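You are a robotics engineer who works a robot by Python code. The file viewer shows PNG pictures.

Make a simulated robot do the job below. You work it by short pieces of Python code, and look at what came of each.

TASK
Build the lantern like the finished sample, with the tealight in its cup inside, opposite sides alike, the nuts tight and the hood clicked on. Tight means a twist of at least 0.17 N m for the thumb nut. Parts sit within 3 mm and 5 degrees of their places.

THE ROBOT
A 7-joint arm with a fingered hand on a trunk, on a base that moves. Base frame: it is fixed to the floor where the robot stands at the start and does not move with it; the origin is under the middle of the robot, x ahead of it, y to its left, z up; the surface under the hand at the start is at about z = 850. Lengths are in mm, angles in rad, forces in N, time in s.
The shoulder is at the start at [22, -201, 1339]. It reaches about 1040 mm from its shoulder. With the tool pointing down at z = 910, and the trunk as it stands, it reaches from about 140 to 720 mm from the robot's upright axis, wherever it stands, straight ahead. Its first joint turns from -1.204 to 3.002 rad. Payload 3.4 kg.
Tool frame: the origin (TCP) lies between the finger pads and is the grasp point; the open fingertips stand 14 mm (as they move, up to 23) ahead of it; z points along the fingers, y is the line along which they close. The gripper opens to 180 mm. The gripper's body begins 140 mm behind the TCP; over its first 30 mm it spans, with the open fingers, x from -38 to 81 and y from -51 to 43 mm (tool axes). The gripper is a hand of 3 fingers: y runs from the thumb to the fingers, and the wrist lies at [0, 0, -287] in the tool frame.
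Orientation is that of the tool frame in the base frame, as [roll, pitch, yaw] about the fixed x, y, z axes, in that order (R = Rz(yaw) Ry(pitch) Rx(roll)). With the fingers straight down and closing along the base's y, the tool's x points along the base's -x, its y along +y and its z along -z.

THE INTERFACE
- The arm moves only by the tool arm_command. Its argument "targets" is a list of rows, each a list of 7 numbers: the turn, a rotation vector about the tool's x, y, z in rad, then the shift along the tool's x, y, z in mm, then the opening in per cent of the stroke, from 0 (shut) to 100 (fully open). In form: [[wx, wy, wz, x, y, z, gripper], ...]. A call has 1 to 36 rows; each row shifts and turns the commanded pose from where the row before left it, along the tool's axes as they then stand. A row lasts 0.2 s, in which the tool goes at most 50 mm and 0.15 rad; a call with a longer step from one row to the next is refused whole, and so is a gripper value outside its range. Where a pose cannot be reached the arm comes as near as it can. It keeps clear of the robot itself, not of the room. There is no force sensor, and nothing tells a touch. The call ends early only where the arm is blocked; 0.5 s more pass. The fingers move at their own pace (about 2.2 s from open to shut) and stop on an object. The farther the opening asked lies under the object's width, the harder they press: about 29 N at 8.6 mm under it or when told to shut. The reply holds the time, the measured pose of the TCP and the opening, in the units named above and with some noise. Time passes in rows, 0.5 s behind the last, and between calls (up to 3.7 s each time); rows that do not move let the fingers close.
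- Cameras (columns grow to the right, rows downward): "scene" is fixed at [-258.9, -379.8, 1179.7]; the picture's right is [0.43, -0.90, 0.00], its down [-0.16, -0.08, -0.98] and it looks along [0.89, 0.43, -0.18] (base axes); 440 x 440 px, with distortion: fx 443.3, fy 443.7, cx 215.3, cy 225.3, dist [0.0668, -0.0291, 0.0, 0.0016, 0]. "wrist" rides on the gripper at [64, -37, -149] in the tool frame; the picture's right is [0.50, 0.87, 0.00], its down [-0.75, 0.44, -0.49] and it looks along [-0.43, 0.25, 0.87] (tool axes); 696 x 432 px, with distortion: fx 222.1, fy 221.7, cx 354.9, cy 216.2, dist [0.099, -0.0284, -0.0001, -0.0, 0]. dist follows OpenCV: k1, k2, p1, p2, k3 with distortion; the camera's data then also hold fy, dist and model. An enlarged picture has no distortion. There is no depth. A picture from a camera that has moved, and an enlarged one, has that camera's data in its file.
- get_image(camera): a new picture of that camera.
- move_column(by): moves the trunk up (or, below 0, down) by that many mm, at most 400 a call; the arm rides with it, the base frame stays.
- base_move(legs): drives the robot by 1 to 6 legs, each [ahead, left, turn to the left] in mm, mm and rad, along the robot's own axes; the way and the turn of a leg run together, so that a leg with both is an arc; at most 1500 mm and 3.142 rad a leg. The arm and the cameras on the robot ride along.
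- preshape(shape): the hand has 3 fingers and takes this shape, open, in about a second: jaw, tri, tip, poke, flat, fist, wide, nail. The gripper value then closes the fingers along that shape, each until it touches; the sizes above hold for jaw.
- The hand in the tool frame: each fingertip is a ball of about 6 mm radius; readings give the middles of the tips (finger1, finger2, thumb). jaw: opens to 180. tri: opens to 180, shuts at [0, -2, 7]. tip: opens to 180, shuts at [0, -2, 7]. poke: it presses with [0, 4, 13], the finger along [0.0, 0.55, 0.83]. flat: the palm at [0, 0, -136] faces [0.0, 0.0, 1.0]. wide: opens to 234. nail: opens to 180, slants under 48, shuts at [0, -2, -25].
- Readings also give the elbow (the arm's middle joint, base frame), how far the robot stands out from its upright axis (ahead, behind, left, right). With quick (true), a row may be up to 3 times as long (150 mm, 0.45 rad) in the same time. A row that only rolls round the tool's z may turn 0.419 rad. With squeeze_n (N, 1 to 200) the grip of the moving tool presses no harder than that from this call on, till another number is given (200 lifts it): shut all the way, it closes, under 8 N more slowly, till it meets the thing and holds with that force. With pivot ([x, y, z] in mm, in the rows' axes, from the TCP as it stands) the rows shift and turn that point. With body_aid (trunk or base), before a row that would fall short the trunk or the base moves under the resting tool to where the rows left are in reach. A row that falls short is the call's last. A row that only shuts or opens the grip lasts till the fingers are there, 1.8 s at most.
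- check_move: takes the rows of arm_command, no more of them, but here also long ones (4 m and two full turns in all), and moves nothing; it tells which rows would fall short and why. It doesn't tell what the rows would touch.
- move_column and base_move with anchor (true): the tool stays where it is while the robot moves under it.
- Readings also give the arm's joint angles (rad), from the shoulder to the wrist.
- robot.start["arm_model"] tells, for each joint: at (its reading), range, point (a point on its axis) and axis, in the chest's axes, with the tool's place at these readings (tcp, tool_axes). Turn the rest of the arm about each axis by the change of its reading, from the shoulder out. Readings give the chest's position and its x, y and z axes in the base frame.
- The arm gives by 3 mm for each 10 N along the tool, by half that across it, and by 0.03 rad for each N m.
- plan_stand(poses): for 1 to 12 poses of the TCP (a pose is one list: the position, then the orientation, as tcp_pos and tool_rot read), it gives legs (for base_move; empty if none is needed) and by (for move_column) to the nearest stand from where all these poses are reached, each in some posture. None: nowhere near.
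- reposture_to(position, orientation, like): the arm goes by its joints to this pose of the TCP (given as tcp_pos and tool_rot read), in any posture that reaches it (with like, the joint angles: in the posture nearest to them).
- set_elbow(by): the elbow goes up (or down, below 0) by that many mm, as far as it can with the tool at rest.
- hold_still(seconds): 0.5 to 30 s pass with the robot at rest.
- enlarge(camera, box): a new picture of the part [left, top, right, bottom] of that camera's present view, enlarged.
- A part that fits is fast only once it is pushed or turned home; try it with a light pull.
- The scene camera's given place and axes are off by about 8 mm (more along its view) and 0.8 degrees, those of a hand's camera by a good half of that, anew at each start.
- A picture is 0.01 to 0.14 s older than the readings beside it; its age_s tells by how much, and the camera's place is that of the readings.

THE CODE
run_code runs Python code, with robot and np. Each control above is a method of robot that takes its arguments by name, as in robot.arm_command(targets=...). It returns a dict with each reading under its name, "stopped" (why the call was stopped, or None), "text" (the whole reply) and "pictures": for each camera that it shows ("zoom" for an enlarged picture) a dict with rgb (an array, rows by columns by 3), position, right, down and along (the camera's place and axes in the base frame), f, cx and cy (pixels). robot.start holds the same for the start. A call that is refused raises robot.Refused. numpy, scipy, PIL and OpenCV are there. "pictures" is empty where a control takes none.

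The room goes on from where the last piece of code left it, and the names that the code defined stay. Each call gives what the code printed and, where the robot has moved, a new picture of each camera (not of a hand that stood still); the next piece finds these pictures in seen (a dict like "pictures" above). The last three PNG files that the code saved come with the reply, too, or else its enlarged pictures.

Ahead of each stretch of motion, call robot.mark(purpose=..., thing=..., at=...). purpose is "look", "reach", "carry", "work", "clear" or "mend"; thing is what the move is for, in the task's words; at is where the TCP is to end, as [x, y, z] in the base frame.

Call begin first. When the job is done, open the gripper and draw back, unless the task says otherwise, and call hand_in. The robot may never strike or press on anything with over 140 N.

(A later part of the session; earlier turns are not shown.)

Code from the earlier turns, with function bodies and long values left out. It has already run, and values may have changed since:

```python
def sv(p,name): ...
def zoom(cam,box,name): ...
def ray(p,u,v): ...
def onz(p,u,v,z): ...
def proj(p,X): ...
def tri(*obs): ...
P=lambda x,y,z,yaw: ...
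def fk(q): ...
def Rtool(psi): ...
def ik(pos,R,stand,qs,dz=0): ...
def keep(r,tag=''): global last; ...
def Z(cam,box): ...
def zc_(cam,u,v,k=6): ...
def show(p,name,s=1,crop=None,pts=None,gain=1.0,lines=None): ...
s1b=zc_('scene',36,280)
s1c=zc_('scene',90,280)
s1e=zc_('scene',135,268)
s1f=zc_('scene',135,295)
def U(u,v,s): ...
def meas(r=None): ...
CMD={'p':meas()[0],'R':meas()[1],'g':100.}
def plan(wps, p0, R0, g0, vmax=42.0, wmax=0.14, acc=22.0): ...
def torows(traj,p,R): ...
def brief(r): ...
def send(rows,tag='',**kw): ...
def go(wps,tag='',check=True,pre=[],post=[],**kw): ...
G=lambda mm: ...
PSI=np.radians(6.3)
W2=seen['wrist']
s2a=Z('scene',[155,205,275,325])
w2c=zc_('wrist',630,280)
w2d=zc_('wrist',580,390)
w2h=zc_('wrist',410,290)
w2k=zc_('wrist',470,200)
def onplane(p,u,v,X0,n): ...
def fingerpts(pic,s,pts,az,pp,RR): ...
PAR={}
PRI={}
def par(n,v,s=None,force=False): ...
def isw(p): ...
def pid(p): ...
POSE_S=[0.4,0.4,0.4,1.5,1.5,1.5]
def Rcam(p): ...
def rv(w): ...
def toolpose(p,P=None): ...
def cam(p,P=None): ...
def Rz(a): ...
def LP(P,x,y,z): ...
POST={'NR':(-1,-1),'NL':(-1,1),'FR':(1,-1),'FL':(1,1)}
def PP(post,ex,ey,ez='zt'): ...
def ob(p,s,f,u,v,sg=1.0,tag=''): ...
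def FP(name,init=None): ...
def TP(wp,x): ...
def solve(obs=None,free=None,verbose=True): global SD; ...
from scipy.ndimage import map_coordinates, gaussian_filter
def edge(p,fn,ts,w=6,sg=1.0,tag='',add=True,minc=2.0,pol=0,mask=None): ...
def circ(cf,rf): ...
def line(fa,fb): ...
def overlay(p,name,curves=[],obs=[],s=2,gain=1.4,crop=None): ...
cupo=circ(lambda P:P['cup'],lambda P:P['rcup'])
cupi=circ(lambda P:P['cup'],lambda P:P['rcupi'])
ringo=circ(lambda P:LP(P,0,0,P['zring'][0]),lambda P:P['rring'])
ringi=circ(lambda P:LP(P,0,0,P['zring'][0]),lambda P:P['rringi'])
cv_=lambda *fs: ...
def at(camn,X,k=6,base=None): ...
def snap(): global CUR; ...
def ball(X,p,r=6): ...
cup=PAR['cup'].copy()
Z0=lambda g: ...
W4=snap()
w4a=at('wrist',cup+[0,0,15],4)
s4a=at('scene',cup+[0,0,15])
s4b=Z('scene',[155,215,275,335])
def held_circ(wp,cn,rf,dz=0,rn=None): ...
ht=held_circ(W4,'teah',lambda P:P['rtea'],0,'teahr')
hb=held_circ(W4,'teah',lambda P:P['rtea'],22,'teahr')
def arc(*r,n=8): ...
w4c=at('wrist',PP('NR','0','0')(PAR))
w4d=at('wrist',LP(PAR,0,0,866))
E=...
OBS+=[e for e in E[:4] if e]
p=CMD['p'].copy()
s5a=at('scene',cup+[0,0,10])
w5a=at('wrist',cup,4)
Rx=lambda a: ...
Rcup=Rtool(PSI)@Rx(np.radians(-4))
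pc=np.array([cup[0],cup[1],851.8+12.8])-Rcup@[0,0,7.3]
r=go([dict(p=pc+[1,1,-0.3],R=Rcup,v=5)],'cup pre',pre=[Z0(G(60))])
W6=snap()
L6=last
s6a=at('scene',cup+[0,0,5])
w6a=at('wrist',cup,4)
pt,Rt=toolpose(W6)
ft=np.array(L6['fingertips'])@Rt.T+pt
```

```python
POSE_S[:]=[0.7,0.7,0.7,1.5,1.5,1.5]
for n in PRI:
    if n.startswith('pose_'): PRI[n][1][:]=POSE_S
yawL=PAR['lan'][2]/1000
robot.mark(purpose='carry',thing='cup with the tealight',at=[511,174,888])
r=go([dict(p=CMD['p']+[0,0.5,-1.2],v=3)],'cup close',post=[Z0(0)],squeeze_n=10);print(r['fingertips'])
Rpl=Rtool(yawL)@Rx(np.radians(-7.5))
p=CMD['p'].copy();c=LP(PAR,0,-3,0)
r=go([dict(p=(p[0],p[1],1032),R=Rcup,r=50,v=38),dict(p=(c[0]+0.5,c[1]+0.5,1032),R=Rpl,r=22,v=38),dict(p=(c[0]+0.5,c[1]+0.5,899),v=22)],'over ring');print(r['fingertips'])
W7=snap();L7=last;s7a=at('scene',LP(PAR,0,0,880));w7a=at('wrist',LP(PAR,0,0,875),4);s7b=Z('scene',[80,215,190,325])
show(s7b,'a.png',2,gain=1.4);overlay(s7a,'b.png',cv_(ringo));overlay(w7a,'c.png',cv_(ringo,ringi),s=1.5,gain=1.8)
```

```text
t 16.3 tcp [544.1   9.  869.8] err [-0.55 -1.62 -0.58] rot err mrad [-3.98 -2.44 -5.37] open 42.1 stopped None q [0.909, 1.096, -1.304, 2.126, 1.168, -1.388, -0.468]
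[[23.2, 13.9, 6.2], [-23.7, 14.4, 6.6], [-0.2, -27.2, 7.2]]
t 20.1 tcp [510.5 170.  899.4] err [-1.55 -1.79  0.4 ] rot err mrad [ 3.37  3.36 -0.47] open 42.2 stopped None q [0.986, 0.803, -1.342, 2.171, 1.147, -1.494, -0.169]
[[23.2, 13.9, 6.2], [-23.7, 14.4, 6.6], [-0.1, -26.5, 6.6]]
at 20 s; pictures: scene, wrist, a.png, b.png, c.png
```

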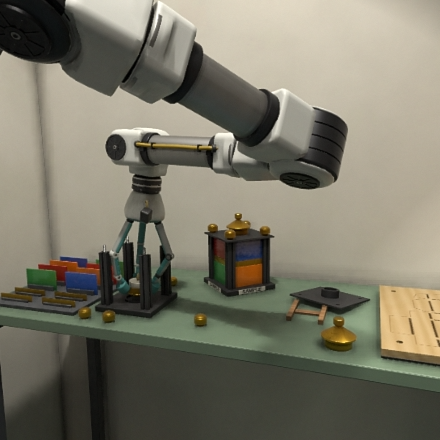

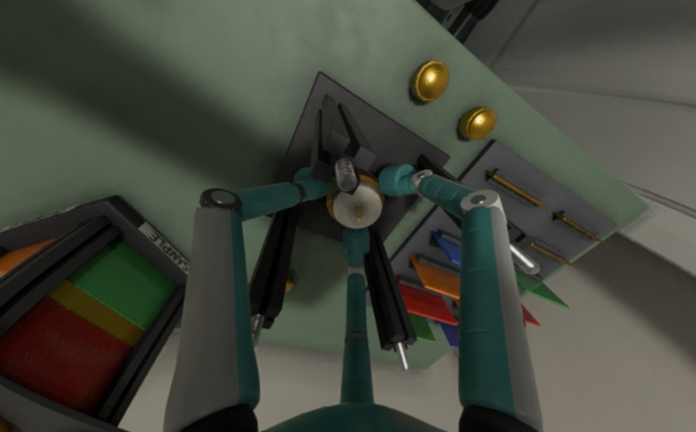

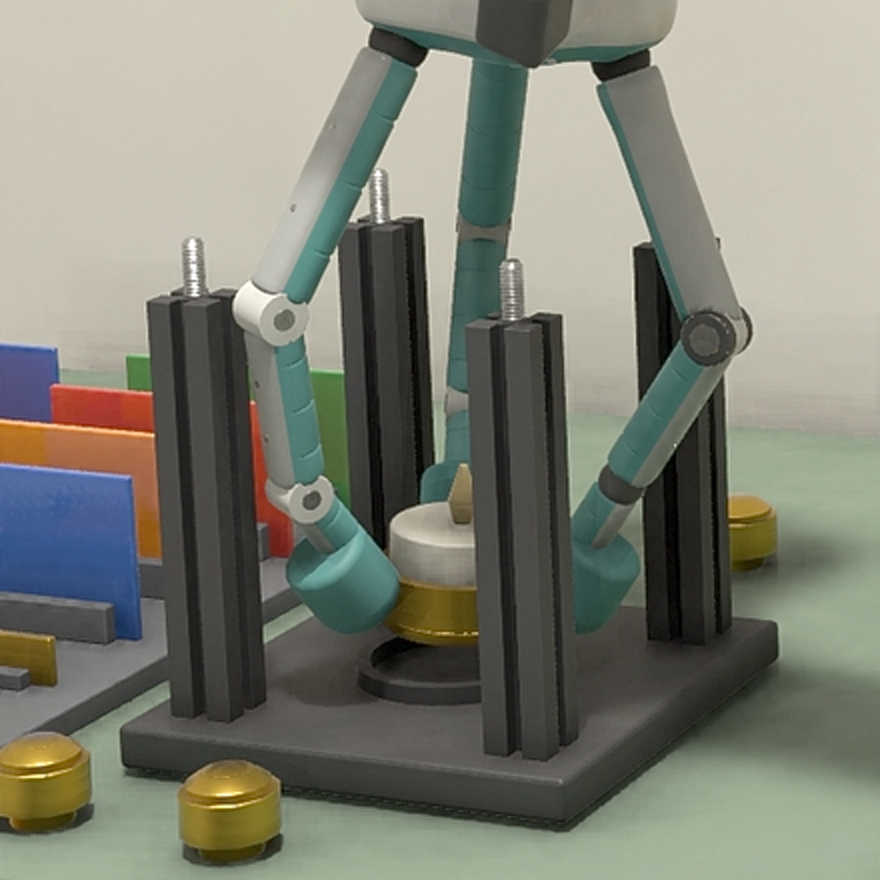

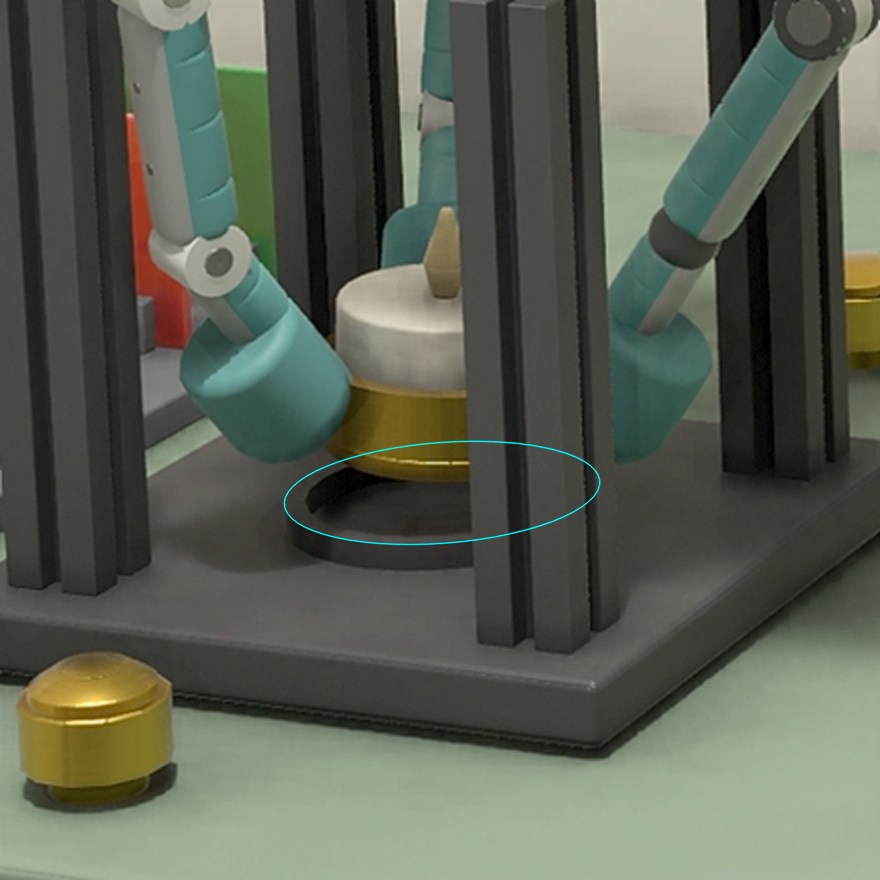

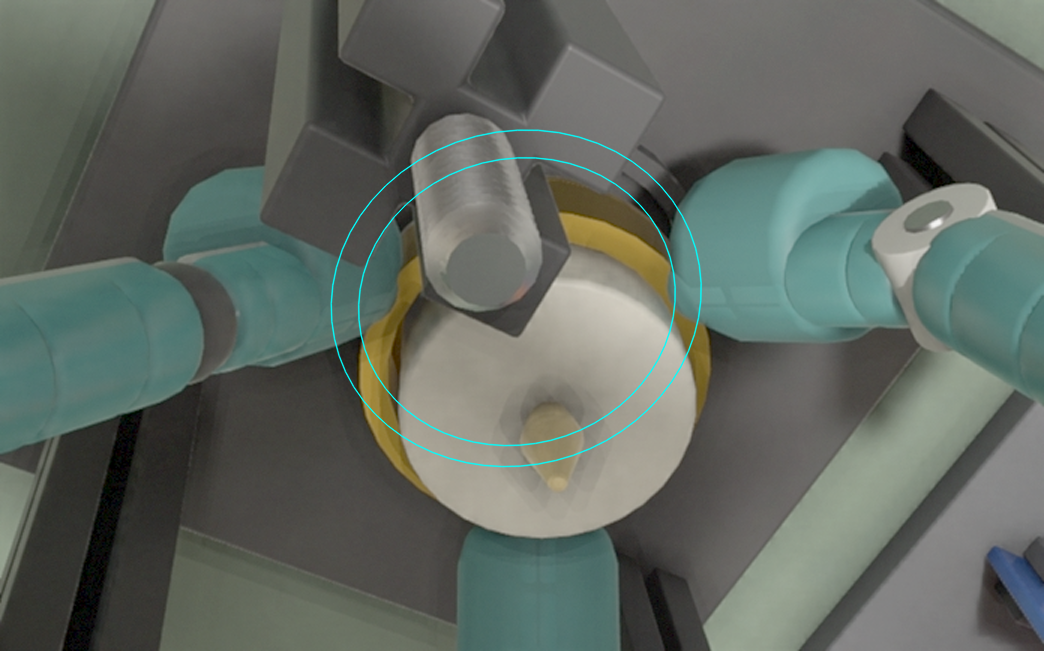

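```python
par('bw',60);par('bt',12)
def lanseg(P):
    a,b,s,d,zb,zt=[P[k][0] for k in ('a','b','s','d','zb','ztop')]
    q=np.array([[b,-b],[b,-s],[b-d,-s],[b-d,s],[b,s]]);O=np.concatenate([q@Rz(k*np.pi/2)[:2,:2].T for k in range(4)])
    S=[]
    for sx,sy in POST.values():
        o=O+[sx*a,sy*a];T=np.c_[o,np.full(20,zt)];B=np.c_[o,np.full(20,zb)]
        S.append(np.stack([T,np.roll(T,-1,0)],1));ix=[i for i in range(20) if i%5 in (0,1,4)]
        S.append(np.stack([B[ix],T[ix]],1));ix=[i for i in range(20) if i%5 in (0,4)]
        S.append(np.stack([B[ix],np.roll(B,-1,0)[ix]],1))
    S=np.concatenate(S)
    return S@Rz(P['lan'][2]/1000).T+np.r_[P['lan'][:2],0]
def lanboxes():
    a,b,s,d,zb,zt=[PAR[k][0] for k in ('a','b','s','d','zb','ztop')];B=[];R=Rz(PAR['lan'][2]/1000)
    for sx,sy in POST.values():
        for i in (-1,1):
            for j in (-1,1): B.append((LP(PAR,sx*a+i*(b+s)/2,sy*a+j*(b+s)/2,(zb+zt)/2),R,np.array([(b-s)/2,(b-s)/2,(zt-zb)/2])-0.12))
        B.append((LP(PAR,sx*a,sy*a,(zb+zt)/2),R,np.array([b-d,b-d,(zt-zb)/2])-0.12))
        B.append((LP(PAR,sx*a,sy*a,zt+7.5),R,np.array([3.2,3.2,7.8])))
    return B
def handcaps(wp,opening):
    pt,Rt=toolpose(wp);o=opening;C=[]
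    for az,th in ((30,0),(150,0),(-90,1)):
        e=np.array([np.cos(np.radians(az)),np.sin(np.radians(az)),0])
        k1=(62.3+th*1.8+0.21*(o-33),-72-0.11*(o-33));k2=((39.4+0.39*(o-33),-28) if th else (49.4+0.37*(o-33),-23))
        J=[pt+Rt@(e*r+[0,0,z]) for r,z in ((32,-141),k1,k2,(o/2+6,7))]
        C+=[(J[0],J[1],11),(J[1],J[2],10.5),(J[2],J[3],8.5)]
        m=0.6*J[2]+0.4*J[3]+Rt@[0,0,2];m2=J[3]+Rt@(e*4);l=Rt@np.array([-e[1],e[0],0])*6.5
        C+=[(m+l,m2+l,9),(m-l,m2-l,9)]
    C.append((pt+Rt@[0,0,-185],pt+Rt@[0,0,-175],42))
    return C
def visible(o,X,boxes,caps):
    D=X-o;vis=np.ones(len(X),bool)
    for c,R,h in boxes:
        oo=(o-c)@R;dd=D@R;dd=np.where(np.abs(dd)<1e-9,1e-9,dd);t1=(-h-oo)/dd;t2=(h-oo)/dd
        lo=np.minimum(t1,t2).max(1);hi=np.maximum(t1,t2).min(1);vis&=~((lo<hi)&(hi>0)&(lo<1))
    L=np.linalg.norm(D,axis=1);Dn=D/L[:,None]
    for A,B,r in caps:
        for u in np.linspace(0,1,int(np.linalg.norm(B-A)/4)+2):
            c=A+(B-A)*u-o;t=np.clip(Dn@c,0,L);vis&=np.linalg.norm(Dn*t[:,None]-c,axis=1)>r
    return vis
def gimg(p):
    if '_g' not in p: p['_g']=gaussian_filter(np.sqrt(p['rgb'].astype(np.float32)/255)*255,(0.7,0.7,0))
    return p['_g']
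def segedge(p,segf,boxes,caps,w=3,coarse=0,step=9,sg=0.8,minc=2.0,tag='',sel=None):
    if isw(p): par(pid(p),np.zeros(6),POSE_S)
    c=cam(p);S=segf(PAR);g=gimg(p);H,Wd=g.shape[:2];I=[];T=[]
    for i,(A,B) in enumerate(S):
        if sel is not None and not sel(i): continue
        if min((A-c['position'])@c['along'],(B-c['position'])@c['along'])<20: continue
        q=proj(c,[A,B]);L=np.linalg.norm(q[1]-q[0])
        if L<6: continue
        n=int(min(14,max(1,(L-4)//step)));m=min(0.4,3.5/L);I+=[i]*n;T+=list(m+(1-2*m)*(np.arange(n)+.5)/n)
    if not I: return None
    I=np.array(I);T=np.array(T);pts=lambda S,I,T:S[I,0]+T[:,None]*(S[I,1]-S[I,0])
    X=pts(S,I,T);A=proj(c,X);mg=w+coarse+4
    ok=(A[:,0]>mg)&(A[:,0]<Wd-mg)&(A[:,1]>mg)&(A[:,1]<H-mg)
    ok[ok]=visible(c['position'],X[ok],boxes,caps);I,T,A=I[ok],T[ok],A[ok]
    if len(I)<3: return None
    t=proj(c,pts(S,I,T+1e-3))-A;t/=np.linalg.norm(t,axis=1)[:,None];n=np.c_[t[:,1],-t[:,0]]
    Wt=w+coarse*1.42+1;k=np.arange(-np.ceil(Wt)-1,np.ceil(Wt)+1.01,0.25);pr=0
    for a in (-1.5,0,1.5):
        q=A[:,None]+k[None,:,None]*n[:,None]+a*t[:,None]
        pr=pr+np.stack([map_coordinates(g[...,ch],[q[...,1],q[...,0]],order=1,mode='nearest') for ch in range(3)],-1)/3
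    m=np.linalg.norm(pr[:,4:]-pr[:,:-4],axis=2)/np.sqrt(3);kk=k[2:-2];sh=np.zeros(2)
    if coarse:
        best=-1;ms=np.sqrt(gaussian_filter(m,(0,3)))
        for dx in np.arange(-coarse,coarse+.1,1):
            for dy in np.arange(-coarse,coarse+.1,1):
                j=np.clip(np.round((n@[dx,dy]-kk[0])/0.25).astype(int),0,len(kk)-1);sc=ms[np.arange(len(j)),j].mean()
                if sc>best: best=sc;sh=np.array([dx,dy])
    k0=n@sh;pk=np.zeros_like(m,bool);pk[:,1:-1]=(m[:,1:-1]>=m[:,:-2])&(m[:,1:-1]>m[:,2:])
    dk=kk[None]-k0[:,None];sc=m*pk*(np.abs(dk)<=w)*np.exp(-0.5*(dk/(0.7*w))**2);j=sc.argmax(1);ar=np.arange(len(j))
    ok=(sc[ar,j]>0)&(m[ar,j]>minc);ww=np.maximum(m-0.6*m[ar,j][:,None],0)*(np.abs(kk[None]-kk[j][:,None])<=1.01)
    off=(ww*kk).sum(1)/np.maximum(ww.sum(1),1e-9);uv=(A+n*off[:,None])[ok];I,T=I[ok],T[ok]
    if len(I)<3: return None
    cnt=np.bincount(I)[I]
    def f(P):
        S=segf(P);return np.r_[pts(S,I,T),pts(S,I,T+1e-3)]
    return (p,f,uv,sg*np.sqrt(np.maximum(1,cnt/2.5)),tag)
def rms(o):
    q=proj(cam(o[0]),o[1](PAR));n=len(q)//2;A,B=q[:n],q[n:];t=B-A;t/=np.linalg.norm(t,axis=1)[:,None]
    r=(o[2]-A)[:,0]*t[:,1]-(o[2]-A)[:,1]*t[:,0];return n,round(float(np.median(np.abs(r))),2)
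w7b=at('wrist',PP('NR','0','0','zt-10')(PAR),4);w7c=at('wrist',PP('FL','0','0','zt-10')(PAR));w7d=at('wrist',PP('FR','0','0','zt-10')(PAR));w7e=at('wrist',PP('NL','0','0','zt')(PAR))
w7f=at('wrist',[440,350,870],4);w7g=at('wrist',[560,320,900],4);w7h=at('wrist',[405,200,865],4);s7c=at('scene',LP(PAR,0,0,960))
BX=lanboxes();CP=handcaps(W7,42);pt,Rt=toolpose(W7);CP.append((pt+Rt@[0,0,-2],pt+Rt@[0,0,8],27))
E7=[segedge(p,lanseg,BX,CP,3,14) for p in (w7b,w7c,w7d,w7e)]
E7=[e for e in E7 if e];solve(E7,[pid(W7)]);print([rms(e) for e in E7])
Es=[segedge(p,lanseg,BX,CP,2,4) for p in (s7a,s7c)];print([rms(e) for e in Es])
overlay(w7b,'a.png',[],E7,s=1.5,gain=1.8);overlay(w7c,'b.png',[],E7,s=1.5,gain=1.8);overlay(s7a,'c.png',list(lanseg(PAR)[32:40]),Es,gain=1.8)
```

```text
rms 1.8239754176613114
pose_453.1_107.8_1042.8 [ 1.96 -0.49  0.46  4.   -6.06 -2.89] +- [0.04 0.06 0.04 0.58 0.4  0.19]
  bad   [ -1.62  -1.67 -13.01 -13.07 -13.24 -13.03]
  bad   [ 0.96 -0.01  0.42 -3.16 -8.66]
[(123, 0.98), (65, 1.28), (14, 2.99), (5, 0.84)]
[(248, 0.32), (248, 0.29)]
at 20 s; pictures: a.png, b.png, c.png
```

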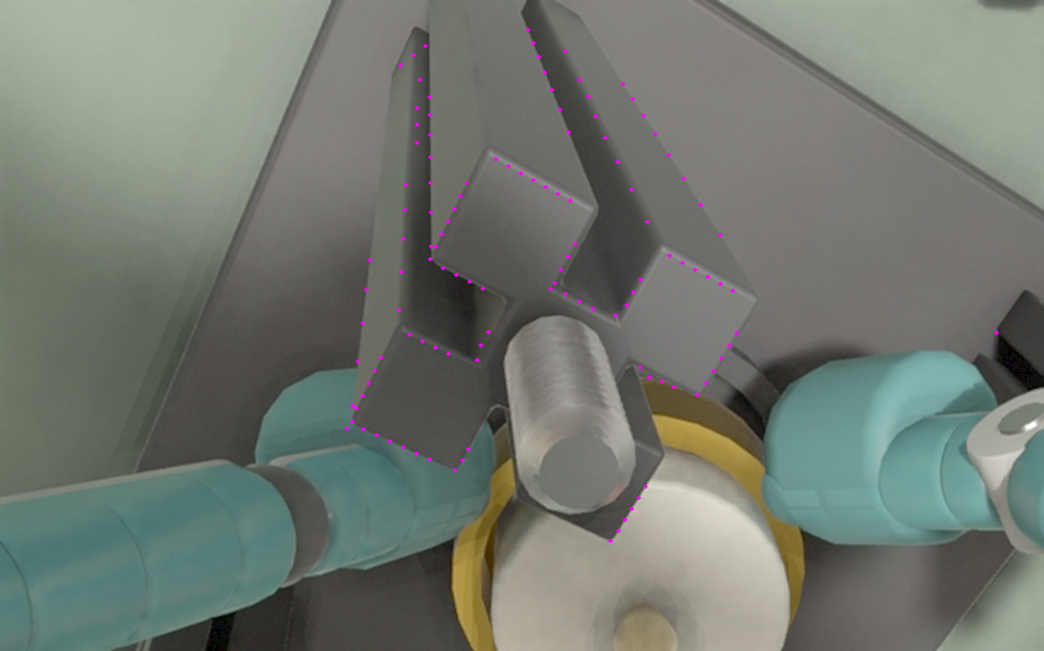

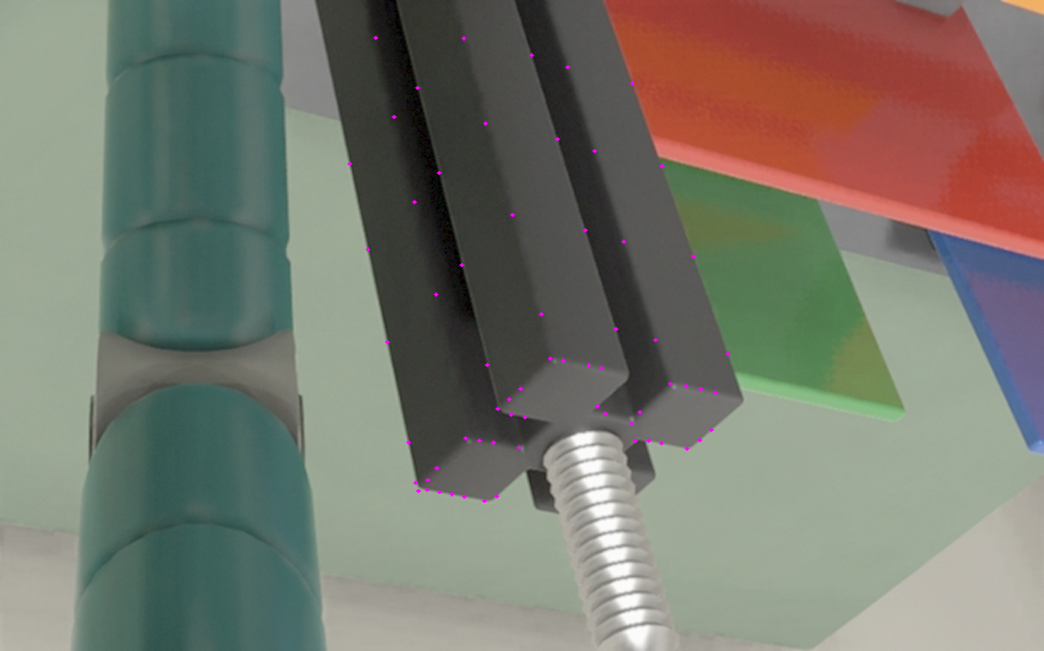

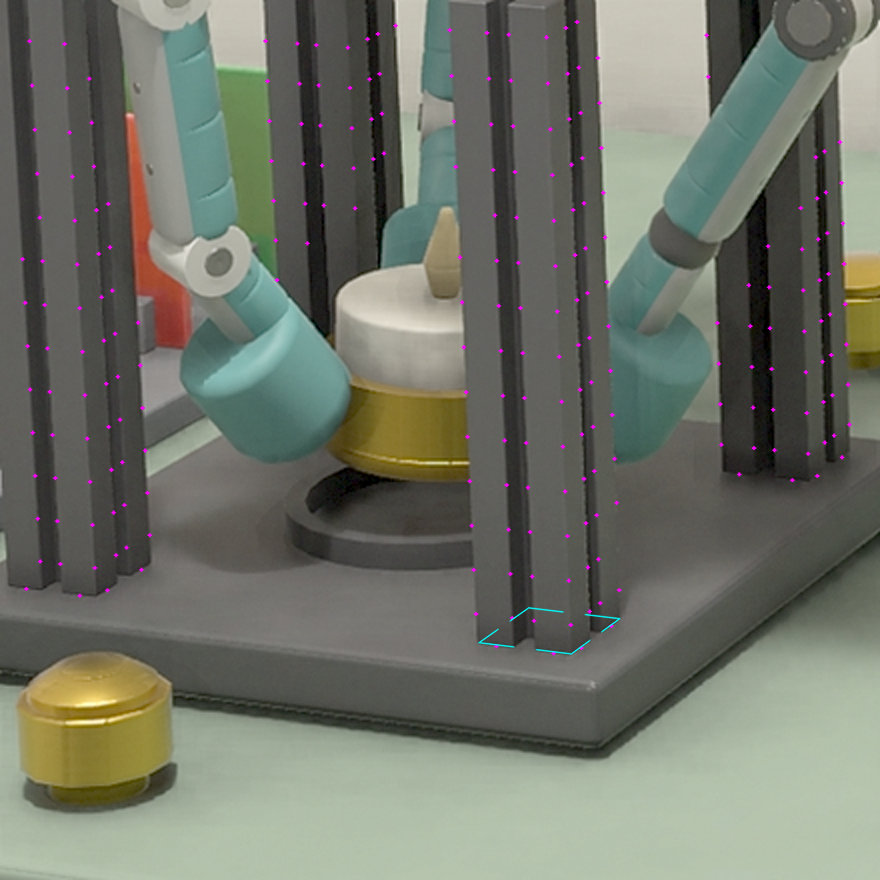

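```python
import time;t0=time.time()
E7=[segedge(p,lanseg,BX,CP,4,0,sg=1.5) for p in (w7b,w7c,w7d,w7e)];E7=[e for e in E7 if e]
solve(E7,[pid(W7)],False)
E7=[segedge(p,lanseg,BX,CP,3,0,sg=1.5) for p in (w7b,w7c,w7d,w7e)];E7=[e for e in E7 if e]
Es=[segedge(p,lanseg,BX,[],2,0) for p in (s1e,s1f)]
CP2=handcaps(W2,68);E2=[segedge(p,lanseg,BX,CP2,3,0,sg=1.5) for p in (w2c,w2d,w2h,w2k)];E2=[e for e in E2 if e]
CP4=handcaps(W4,33);E4=[segedge(p,lanseg,BX,CP4,3,8,sg=1.5) for p in (w4c,w4d)];E4=[e for e in E4 if e]
OBS+=E7+Es+E2+E4
solve(free=[n for n in PAR if n not in('teah','teahr')]+['teah','teahr']);print([rms(e) for e in E7+Es+E2+E4],time.time()-t0)
par('cuph',[0,0,4.5],force=True);par('cuphr',[70,0],30,force=True)
co=held_circ(W7,'cuph',lambda P:P['rcup'],0,'cuphr');ci=held_circ(W7,'cuph',lambda P:P['rcupi'],0,'cuphr');cb=held_circ(W7,'cuph',lambda P:P['rcup'],13.6,'cuphr')
overlay(w7a,'a.png',cv_(co,ci,cb),s=1.5);overlay(s7a,'b.png',cv_(co,cb))
```

```text
rms 0.45199582416087
scene [ 4.89 -9.17 13.06  4.24 -2.98 13.18] +- [1.94 0.84 1.72 0.65 2.11 0.59]
wrist [ -0.05   0.21 -10.45  -3.71   4.14   4.24] +- [0.54 0.63 0.9  0.86 1.28 1.87]
lan [510.23 175.12 107.55] +- [0.92 0.78 2.12]
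ztop [976.49] +- [0.74]
zb [865.4] +- [0.82]
a [45.96] +- [0.09]
b [8.81] +- [0.02]
s [1.99] +- [0.02]
d [4.78] +- [0.03]
hs [15.05] +- [0.09]
pose_486.9_-31.8_1057.0 [-0.77  0.71 -0.37 -0.2   1.73  1.26] +- [0.32 0.32 0.33 0.89 0.93 0.76]
pose_527.9_-86.7_1252.4 [-0.34 -0.12 -0.18 -0.89  0.75 -1.12] +- [0.41 0.42 0.48 1.22 1.22 0.86]
pose_421.6_-360.9_1252.0 [ 0.52 -0.27  0.25  0.31 -0.37 -1.15] +- [0.62 0.57 0.54 1.16 1.41 1.26]
cup [543.32  10.15 867.19] +- [0.86 0.63 0.8 ]
flame [468.23 -71.06 890.14] +- [0.88 0.65 0.84]
hood [ 485.53 -253.07  900.43] +- [1.41 0.87 1.08]
lidc0 [ 623.93 -233.17  866.84] +- [1.98 0.94 1.29]
lidc1 [ 664.82 -116.99  867.41] +- [2.22 1.13 1.36]
lidc2 [ 737.8  -273.8   855.49] +- [2.64 1.04 1.47]
sc0 [632.74  16.75 980.48] +- [1.58 1.25 1.09]
sc1 [726.81 -60.99 980.9 ] +- [2.   1.28 1.19]
rcup [23.42] +- [0.06]
rcupi [19.63] +- [0.06]
ztab [851.22] +- [0.83]
tea [468.3  -71.05 873.6 ] +- [0.86 0.62 0.81]
rtea [18.81] +- [0.05]
rring [27.9] +- [0.15]
rringi [23.97] +- [0.22]
zring [870.14] +- [0.83]
zcf [856.] +- [1000.]
pose_411.0_-115.5_1027.9 [-0.3  -0.28 -0.45  0.31 -0.4   0.09] +- [0.38 0.37 0.41 1.38 1.43 1.08]
pose_484.6_-34.9_1045.9 [ 0.25  0.03  0.14 -0.26  0.16  2.12] +- [0.32 0.32 0.34 1.28 0.94 0.85]
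pose_482.4_-34.6_1033.0 [-0.  0.  0. -0.  0. -0.] +- [0.7 0.7 0.7 1.5 1.5 1.5]
pose_484.4_-44.9_1019.5 [-0. -0.  0. -0. -0.  0.] +- [0.7 0.7 0.7 1.5 1.5 1.5]
pose_453.1_107.8_1042.8 [ 0.53 -0.04  0.5   0.84 -1.87 -1.87] +- [0.49 0.46 0.34 0.93 0.97 0.79]
bw [60.] +- [1000.]
bt [12.] +- [1000.]
teah [0.11 0.93 2.81] +- [0.84 0.53 0.76]
teahr [ 18.26 -19.77] +- [8.58 6.78]
  bad   [ 0.02 -0.56 -0.52 -0.99 -1.67  4.5 ]
  bad   [ 0.02 -0.56 -0.52 -0.99 -1.67  4.5 ]
[(162, 0.75), (75, 0.79), (29, 0.81), (6, 1.28), (442, 0.18), (316, 0.17), (112, 0.82), (53, 1.0), (46, 0.52), (106, 0.97), (13, 0.32)] 18.861055612564087
at 20 s; pictures: a.png, b.png
```

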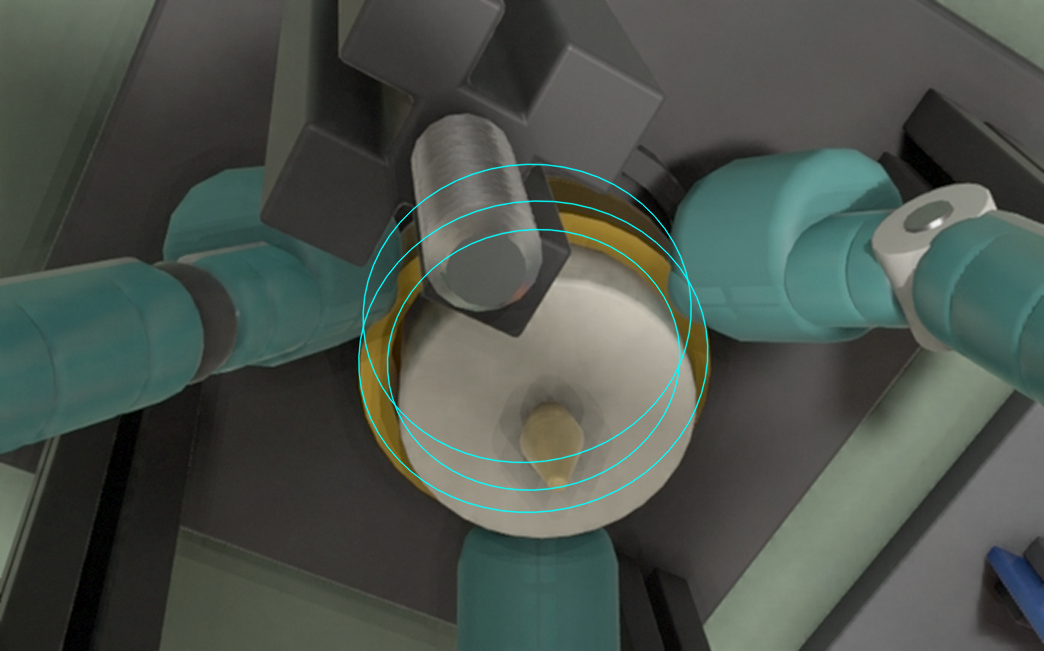

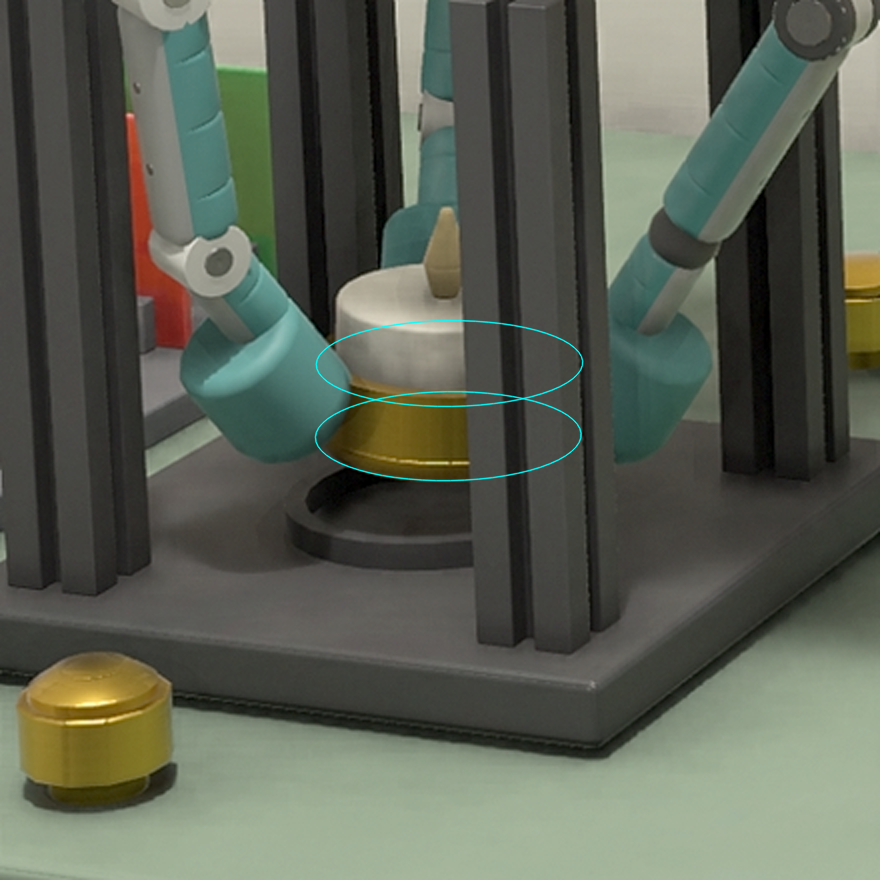

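```python
PAR['cuph'][:]=[0,0.2,2.2]
for w in (7,4):
    E=[edge(w7a,co,arc((-22,12),(72,100),(195,245)),w),edge(w7a,cb,arc((-15,10)),w),edge(s7a,co,arc((-28,18)),w-2),edge(s7a,cb,arc((-28,30)),w-2)]
    E=[e for e in E if e];solve(E,['cuph','cuphr'])
pt,Rt=toolpose(W7);Rc_=Rt@rv(np.r_[PAR['cuphr'],0]/1000);bot=pt+Rt@PAR['cuph']+Rc_@[0,0,16]
print(pt,'bottom',bot,'axis',Rc_[:,2]*57.3,'ring',PAR['lan'],PAR['zb'])
overlay(w7a,'a.png',cv_(co,cb),E,s=1.5);overlay(s7a,'b.png',cv_(co,cb),E)
```

```text
rms 1.1820521602467238
cuph [-0.58  0.73  2.65] +- [0.14 0.16 0.26]
cuphr [ 74.37 -12.23] +- [14.29  9.43]
  bad   [-1.91 -2.05 -1.94 -1.96 -2.18 -2.23]
rms 0.8588982707243397
cuph [-0.65  0.65  2.66] +- [0.13 0.16 0.25]
cuphr [ 59.15 -12.67] +- [14.38  9.12]
[509.64 171.14 899.36] bottom [510.16 173.4  880.85] axis [ -0.05   4.31 -57.14] ring [510.23 175.12 107.55] [865.4]
at 20 s; pictures: a.png, b.png
```

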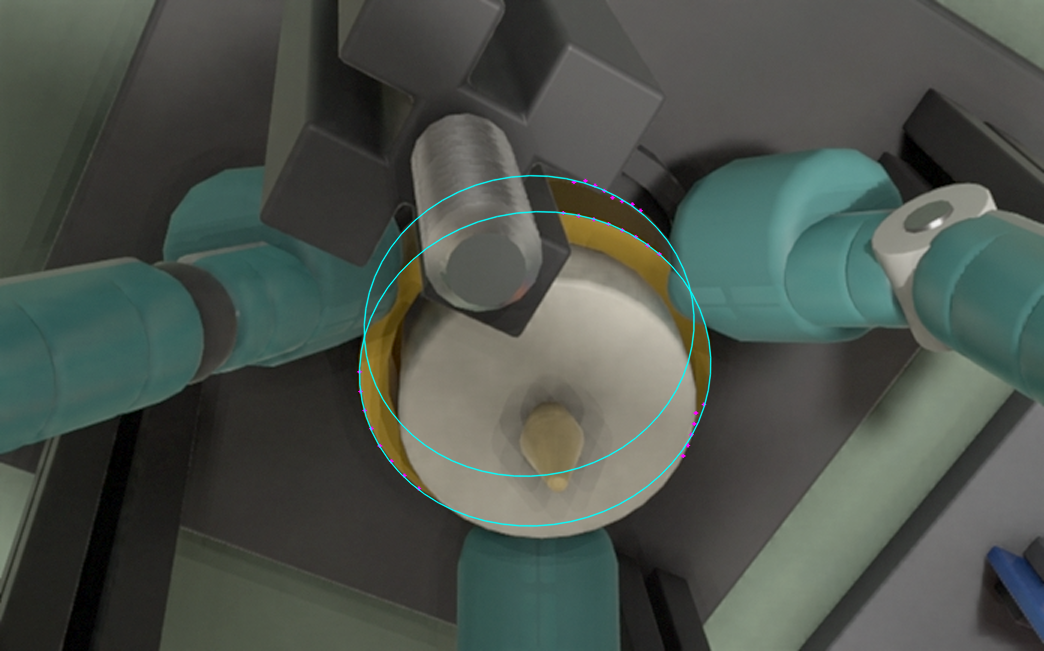

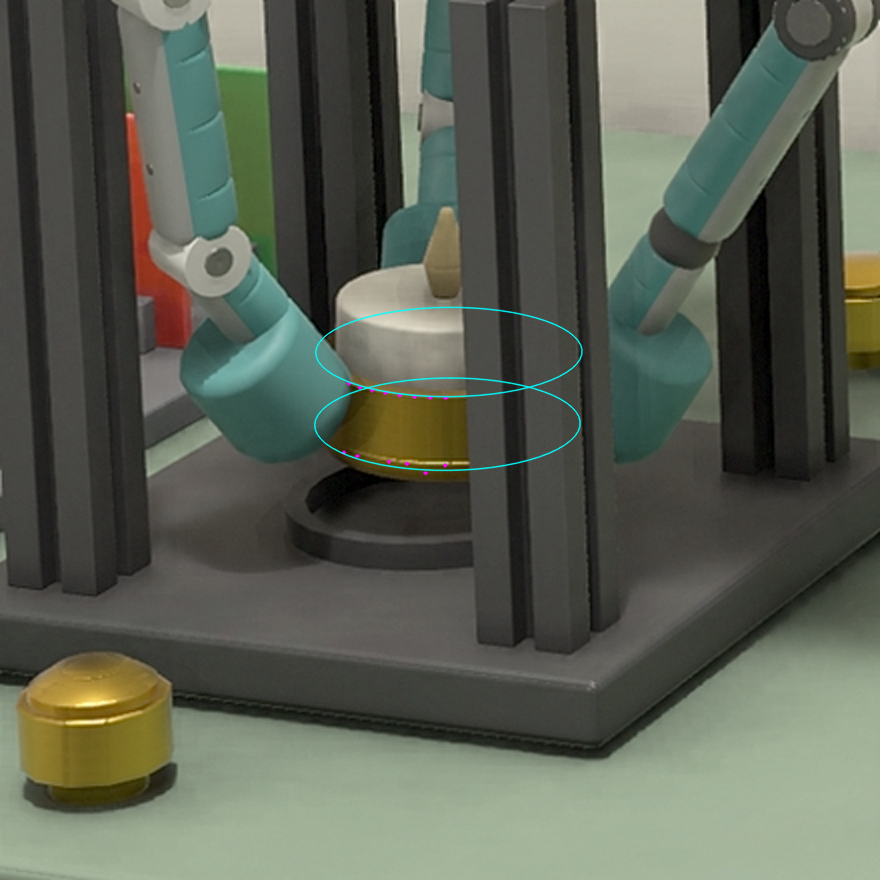

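```python
p=CMD['p'].copy();d=np.array([0.0,1.8,0])
r=go([dict(p=p+d+[0,0,-4],r=2,v=5),dict(p=p+d+[0,0,-13.3],v=5)],'cup in')
robot.mark(purpose='clear',thing='cup with the tealight',at=CMD['p'].round(1).tolist())
r=send([Z0(G(53))],'cup release');print(r['fingertips'])
W8=snap();s8a=at('scene',LP(PAR,0,0,880));w8a=at('wrist',LP(PAR,0,0,875),4)
seat=circ(lambda P:LP(P,0,0,P['zb'][0]+16),lambda P:P['rcup']);seatt=circ(lambda P:LP(P,0,0,P['zb'][0]+26.5),lambda P:P['rtea'])
overlay(s8a,'a.png',cv_(seat,seatt),gain=1.6);show(w8a,'b.png',1.5,gain=1.8)
```

```text
t 21.3 tcp [511.7 173.  887. ] err [-0.35 -0.59  1.3 ] rot err mrad [ 3.37  3.36 -0.47] open 42.5 stopped None q [0.969, 0.792, -1.354, 2.152, 1.121, -1.477, -0.176]
t 22.7 tcp [511.4 172.9 886.7] err [-0.65 -0.69  1.  ] rot err mrad [ 3.37  3.36 -0.47] open 52.1 stopped None q [0.969, 0.794, -1.356, 2.152, 1.121, -1.477, -0.176]
[[28.0, 16.3, 8.4], [-28.4, 15.5, 6.8], [-0.1, -32.0, 6.5]]
at 23 s; pictures: scene, wrist, a.png, b.png
```

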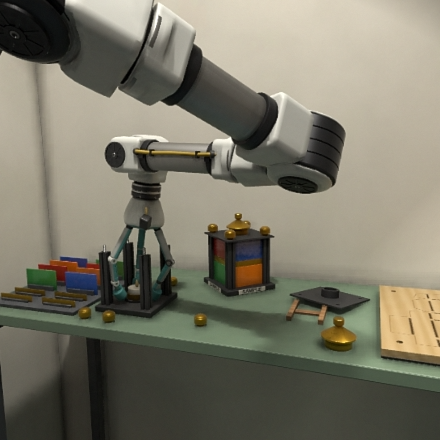

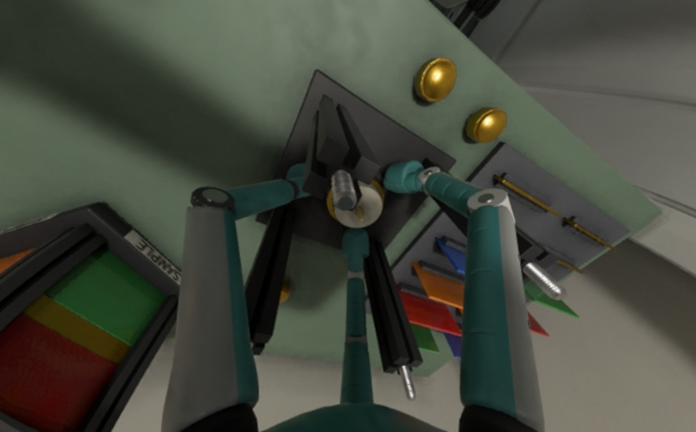

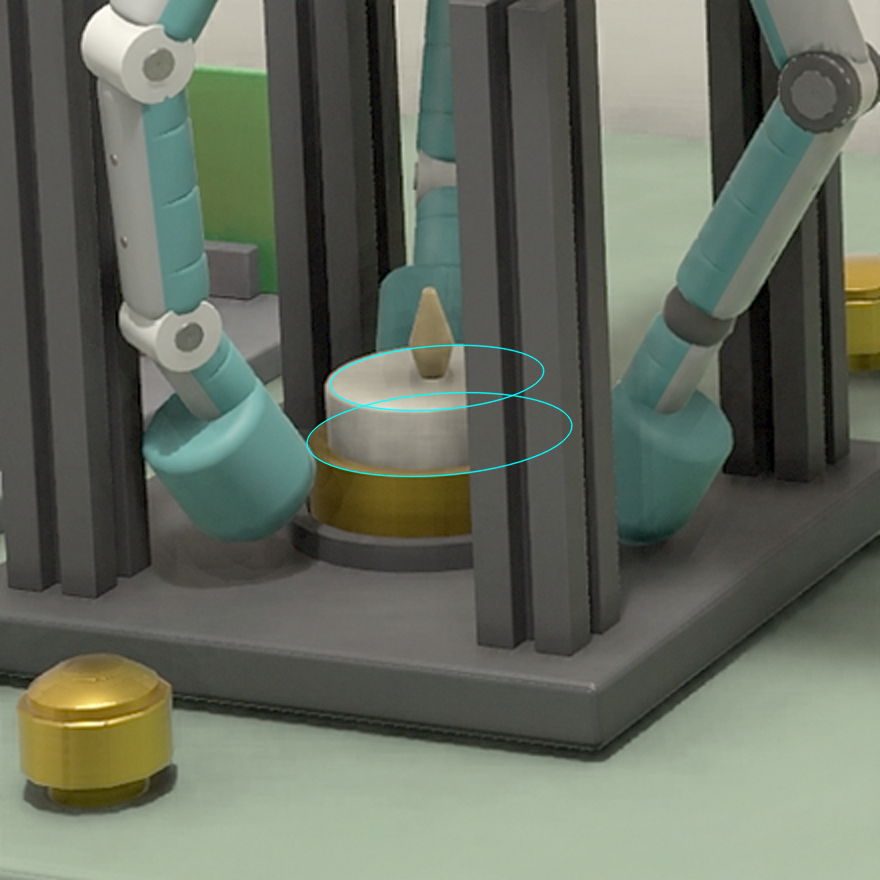

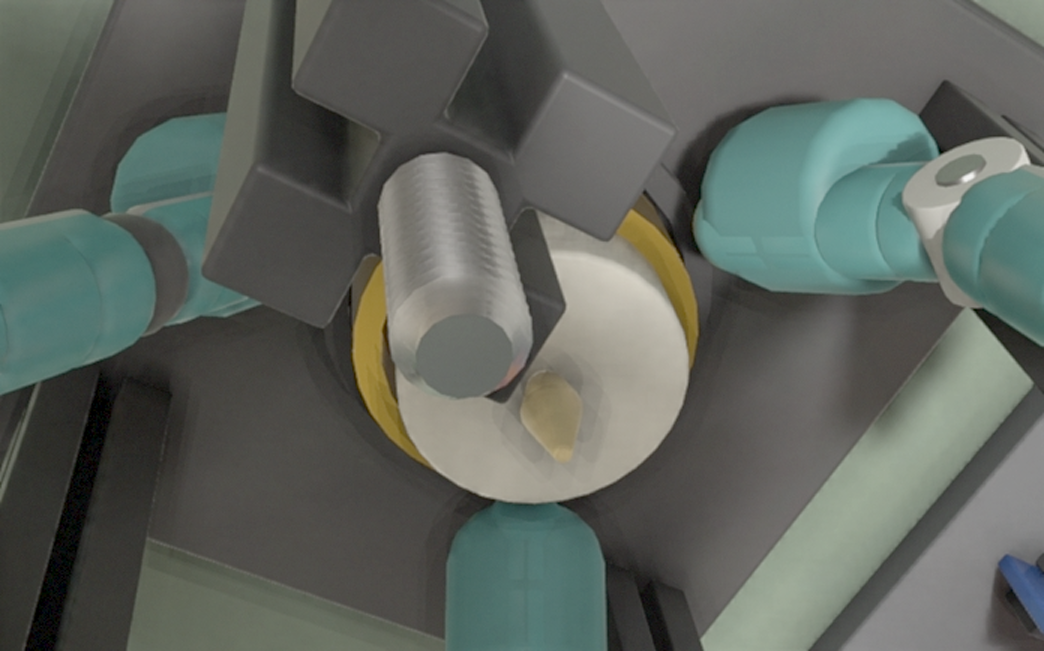

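```python
par('rack',[510,380,107]);par('zr',859);par('pw',82);par('ph',48);par('pt',3,0.3);par('bh',14);par('bth',3,0.5);par('rdx',38);par('rdy',102)
# rows: -2,-1 bars ; 0..3 panes ; col 0 = right, 1 = left
ITEM={'blueR':(0,0),'orangeR':(1,0),'redR':(2,0),'greenR':(3,0),'greenL':(0,1),'redL':(1,1),'orangeL':(2,1),'blueL':(3,1),'barR1':(-1,0),'barR2':(-2,0),'barL1':(-1,1),'barL2':(-2,1)}
for n in ITEM: par('o_'+n,[0,0,0,0],[0.5,0.7,5,10])
def itempose(P,n):
    i,j=ITEM[n];o=P['o_'+n];R=Rz(P['rack'][2]/1000)
    c=np.r_[P['rack'][:2],P['zr']]+R@[i*P['rdx'][0]+o[0],(j-.5)*P['rdy'][0]+o[1],0]
    return c,R@Rz(o[2]/1000)@rv([0,o[3]/1000,0])
def dims(P,n): return (P['bth'][0],P['pw'][0],P['bh'][0]) if n.startswith('bar') else (P['pt'][0],P['pw'][0],P['ph'][0])
def IP(n,a,b,c):
    def f(P):
        o,R=itempose(P,n);t,w,h=dims(P,n);return o+R@[a*t/2,b*w/2,c*h]
    return f
RO=[]
def rob(p,s,f,u,v,sg=1.5): RO.append((p,f,np.array(U(u,v,s)),sg,''))
for n,k,u,v in [('greenL','tl',314,301),('greenL','tr',660,332),('greenL','br',676,568),('redL','tl',455,250),('redL','tr',793,279),('orangeL','tl',587,203),('blueL','tl',711,160),('blueR','tl',775,344),('barL1','tl',178,524),('barL1','tr',532,564),('barL1','br',535,633),('barL2','tl',16,588),('barL2','tr',379,630),('barL2','br',383,702),('barR1','tl',649,579),('barR2','tl',499,647)]:
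    rob(s1b,2,IP(n,-1,1 if k[1]=='l' else -1,1 if k[0]=='t' else 0),u,v)
for n,k,u,v in [('blueR','tl',143,342),('blueR','tr',510,377),('blueR','br',523,620),('orangeR','tl',273,289),('redR','tl',392,240),('redR','tr',742,268),('redR','br',752,497),('greenR','tl',506,194),('blueL','tl',80,158),('blueL','tr',400,184),('orangeL','tr',285,229),('barR1','tl',17,576),('barR1','tr',394,617),('barR1','br',397,688),('barR2','tr',256,688),('barR2','br',260,763)]:
    rob(s1c,2,IP(n,-1,1 if k[1]=='l' else -1,1 if k[0]=='t' else 0),u,v)
rob(w7c,1.5,IP('greenR',0,1,1),903,415,3);rob(w2d,1.5,IP('orangeR',0,1,1),943,389,3);rob(w2d,1.5,IP('orangeR',0,-1,1),603,253,3);rob(w2d,1.5,IP('blueL',0,1,1),698,499,3);rob(w2d,1.5,IP('redL',0,-1,1),872,114,3)
solve(RO,['rack','zr','pw','ph','bh','rdx','rdy'])
BOXE=[((a,b,c),(d,e,f)) for a in(-1,1) for b in(-1,1) for c in(0,1) for d in(-1,1) for e in(-1,1) for f in(0,1) if (a,b,c)<(d,e,f) and (a!=d)+(b!=e)+(c!=f)==1]
BOXE=np.array(BOXE,float)
def itemseg(P,n):
    o,R=itempose(P,n);t,w,h=dims(P,n);return o+(BOXE*[t/2,w/2,h])@R.T
allseg=lambda P:np.concatenate([itemseg(P,n) for n in ITEM])
overlay(w7f,'a.png',list(allseg(PAR)),s=1.5,gain=1.5);show(w7f,'b.png',1.5,gain=1.5);overlay(w7g,'c.png',list(allseg(PAR)),s=1.5,gain=1.5)
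```

```text
rms 3.4984011226166434
rack [497.1  378.   111.98] +- [0.53 0.58 3.43]
zr [860.63] +- [0.33]
pw [82.26] +- [0.35]
ph [47.45] +- [0.28]
bh [13.48] +- [0.31]
rdx [40.02] +- [0.17]
rdy [108.71] +- [0.4]
  bad  [628.5  259.17] [-41.28 -73.9 ]
  bad  [401.83 168.5 ] [-57.75 -85.55]
at 23 s; pictures: a.png, b.png, c.png
```

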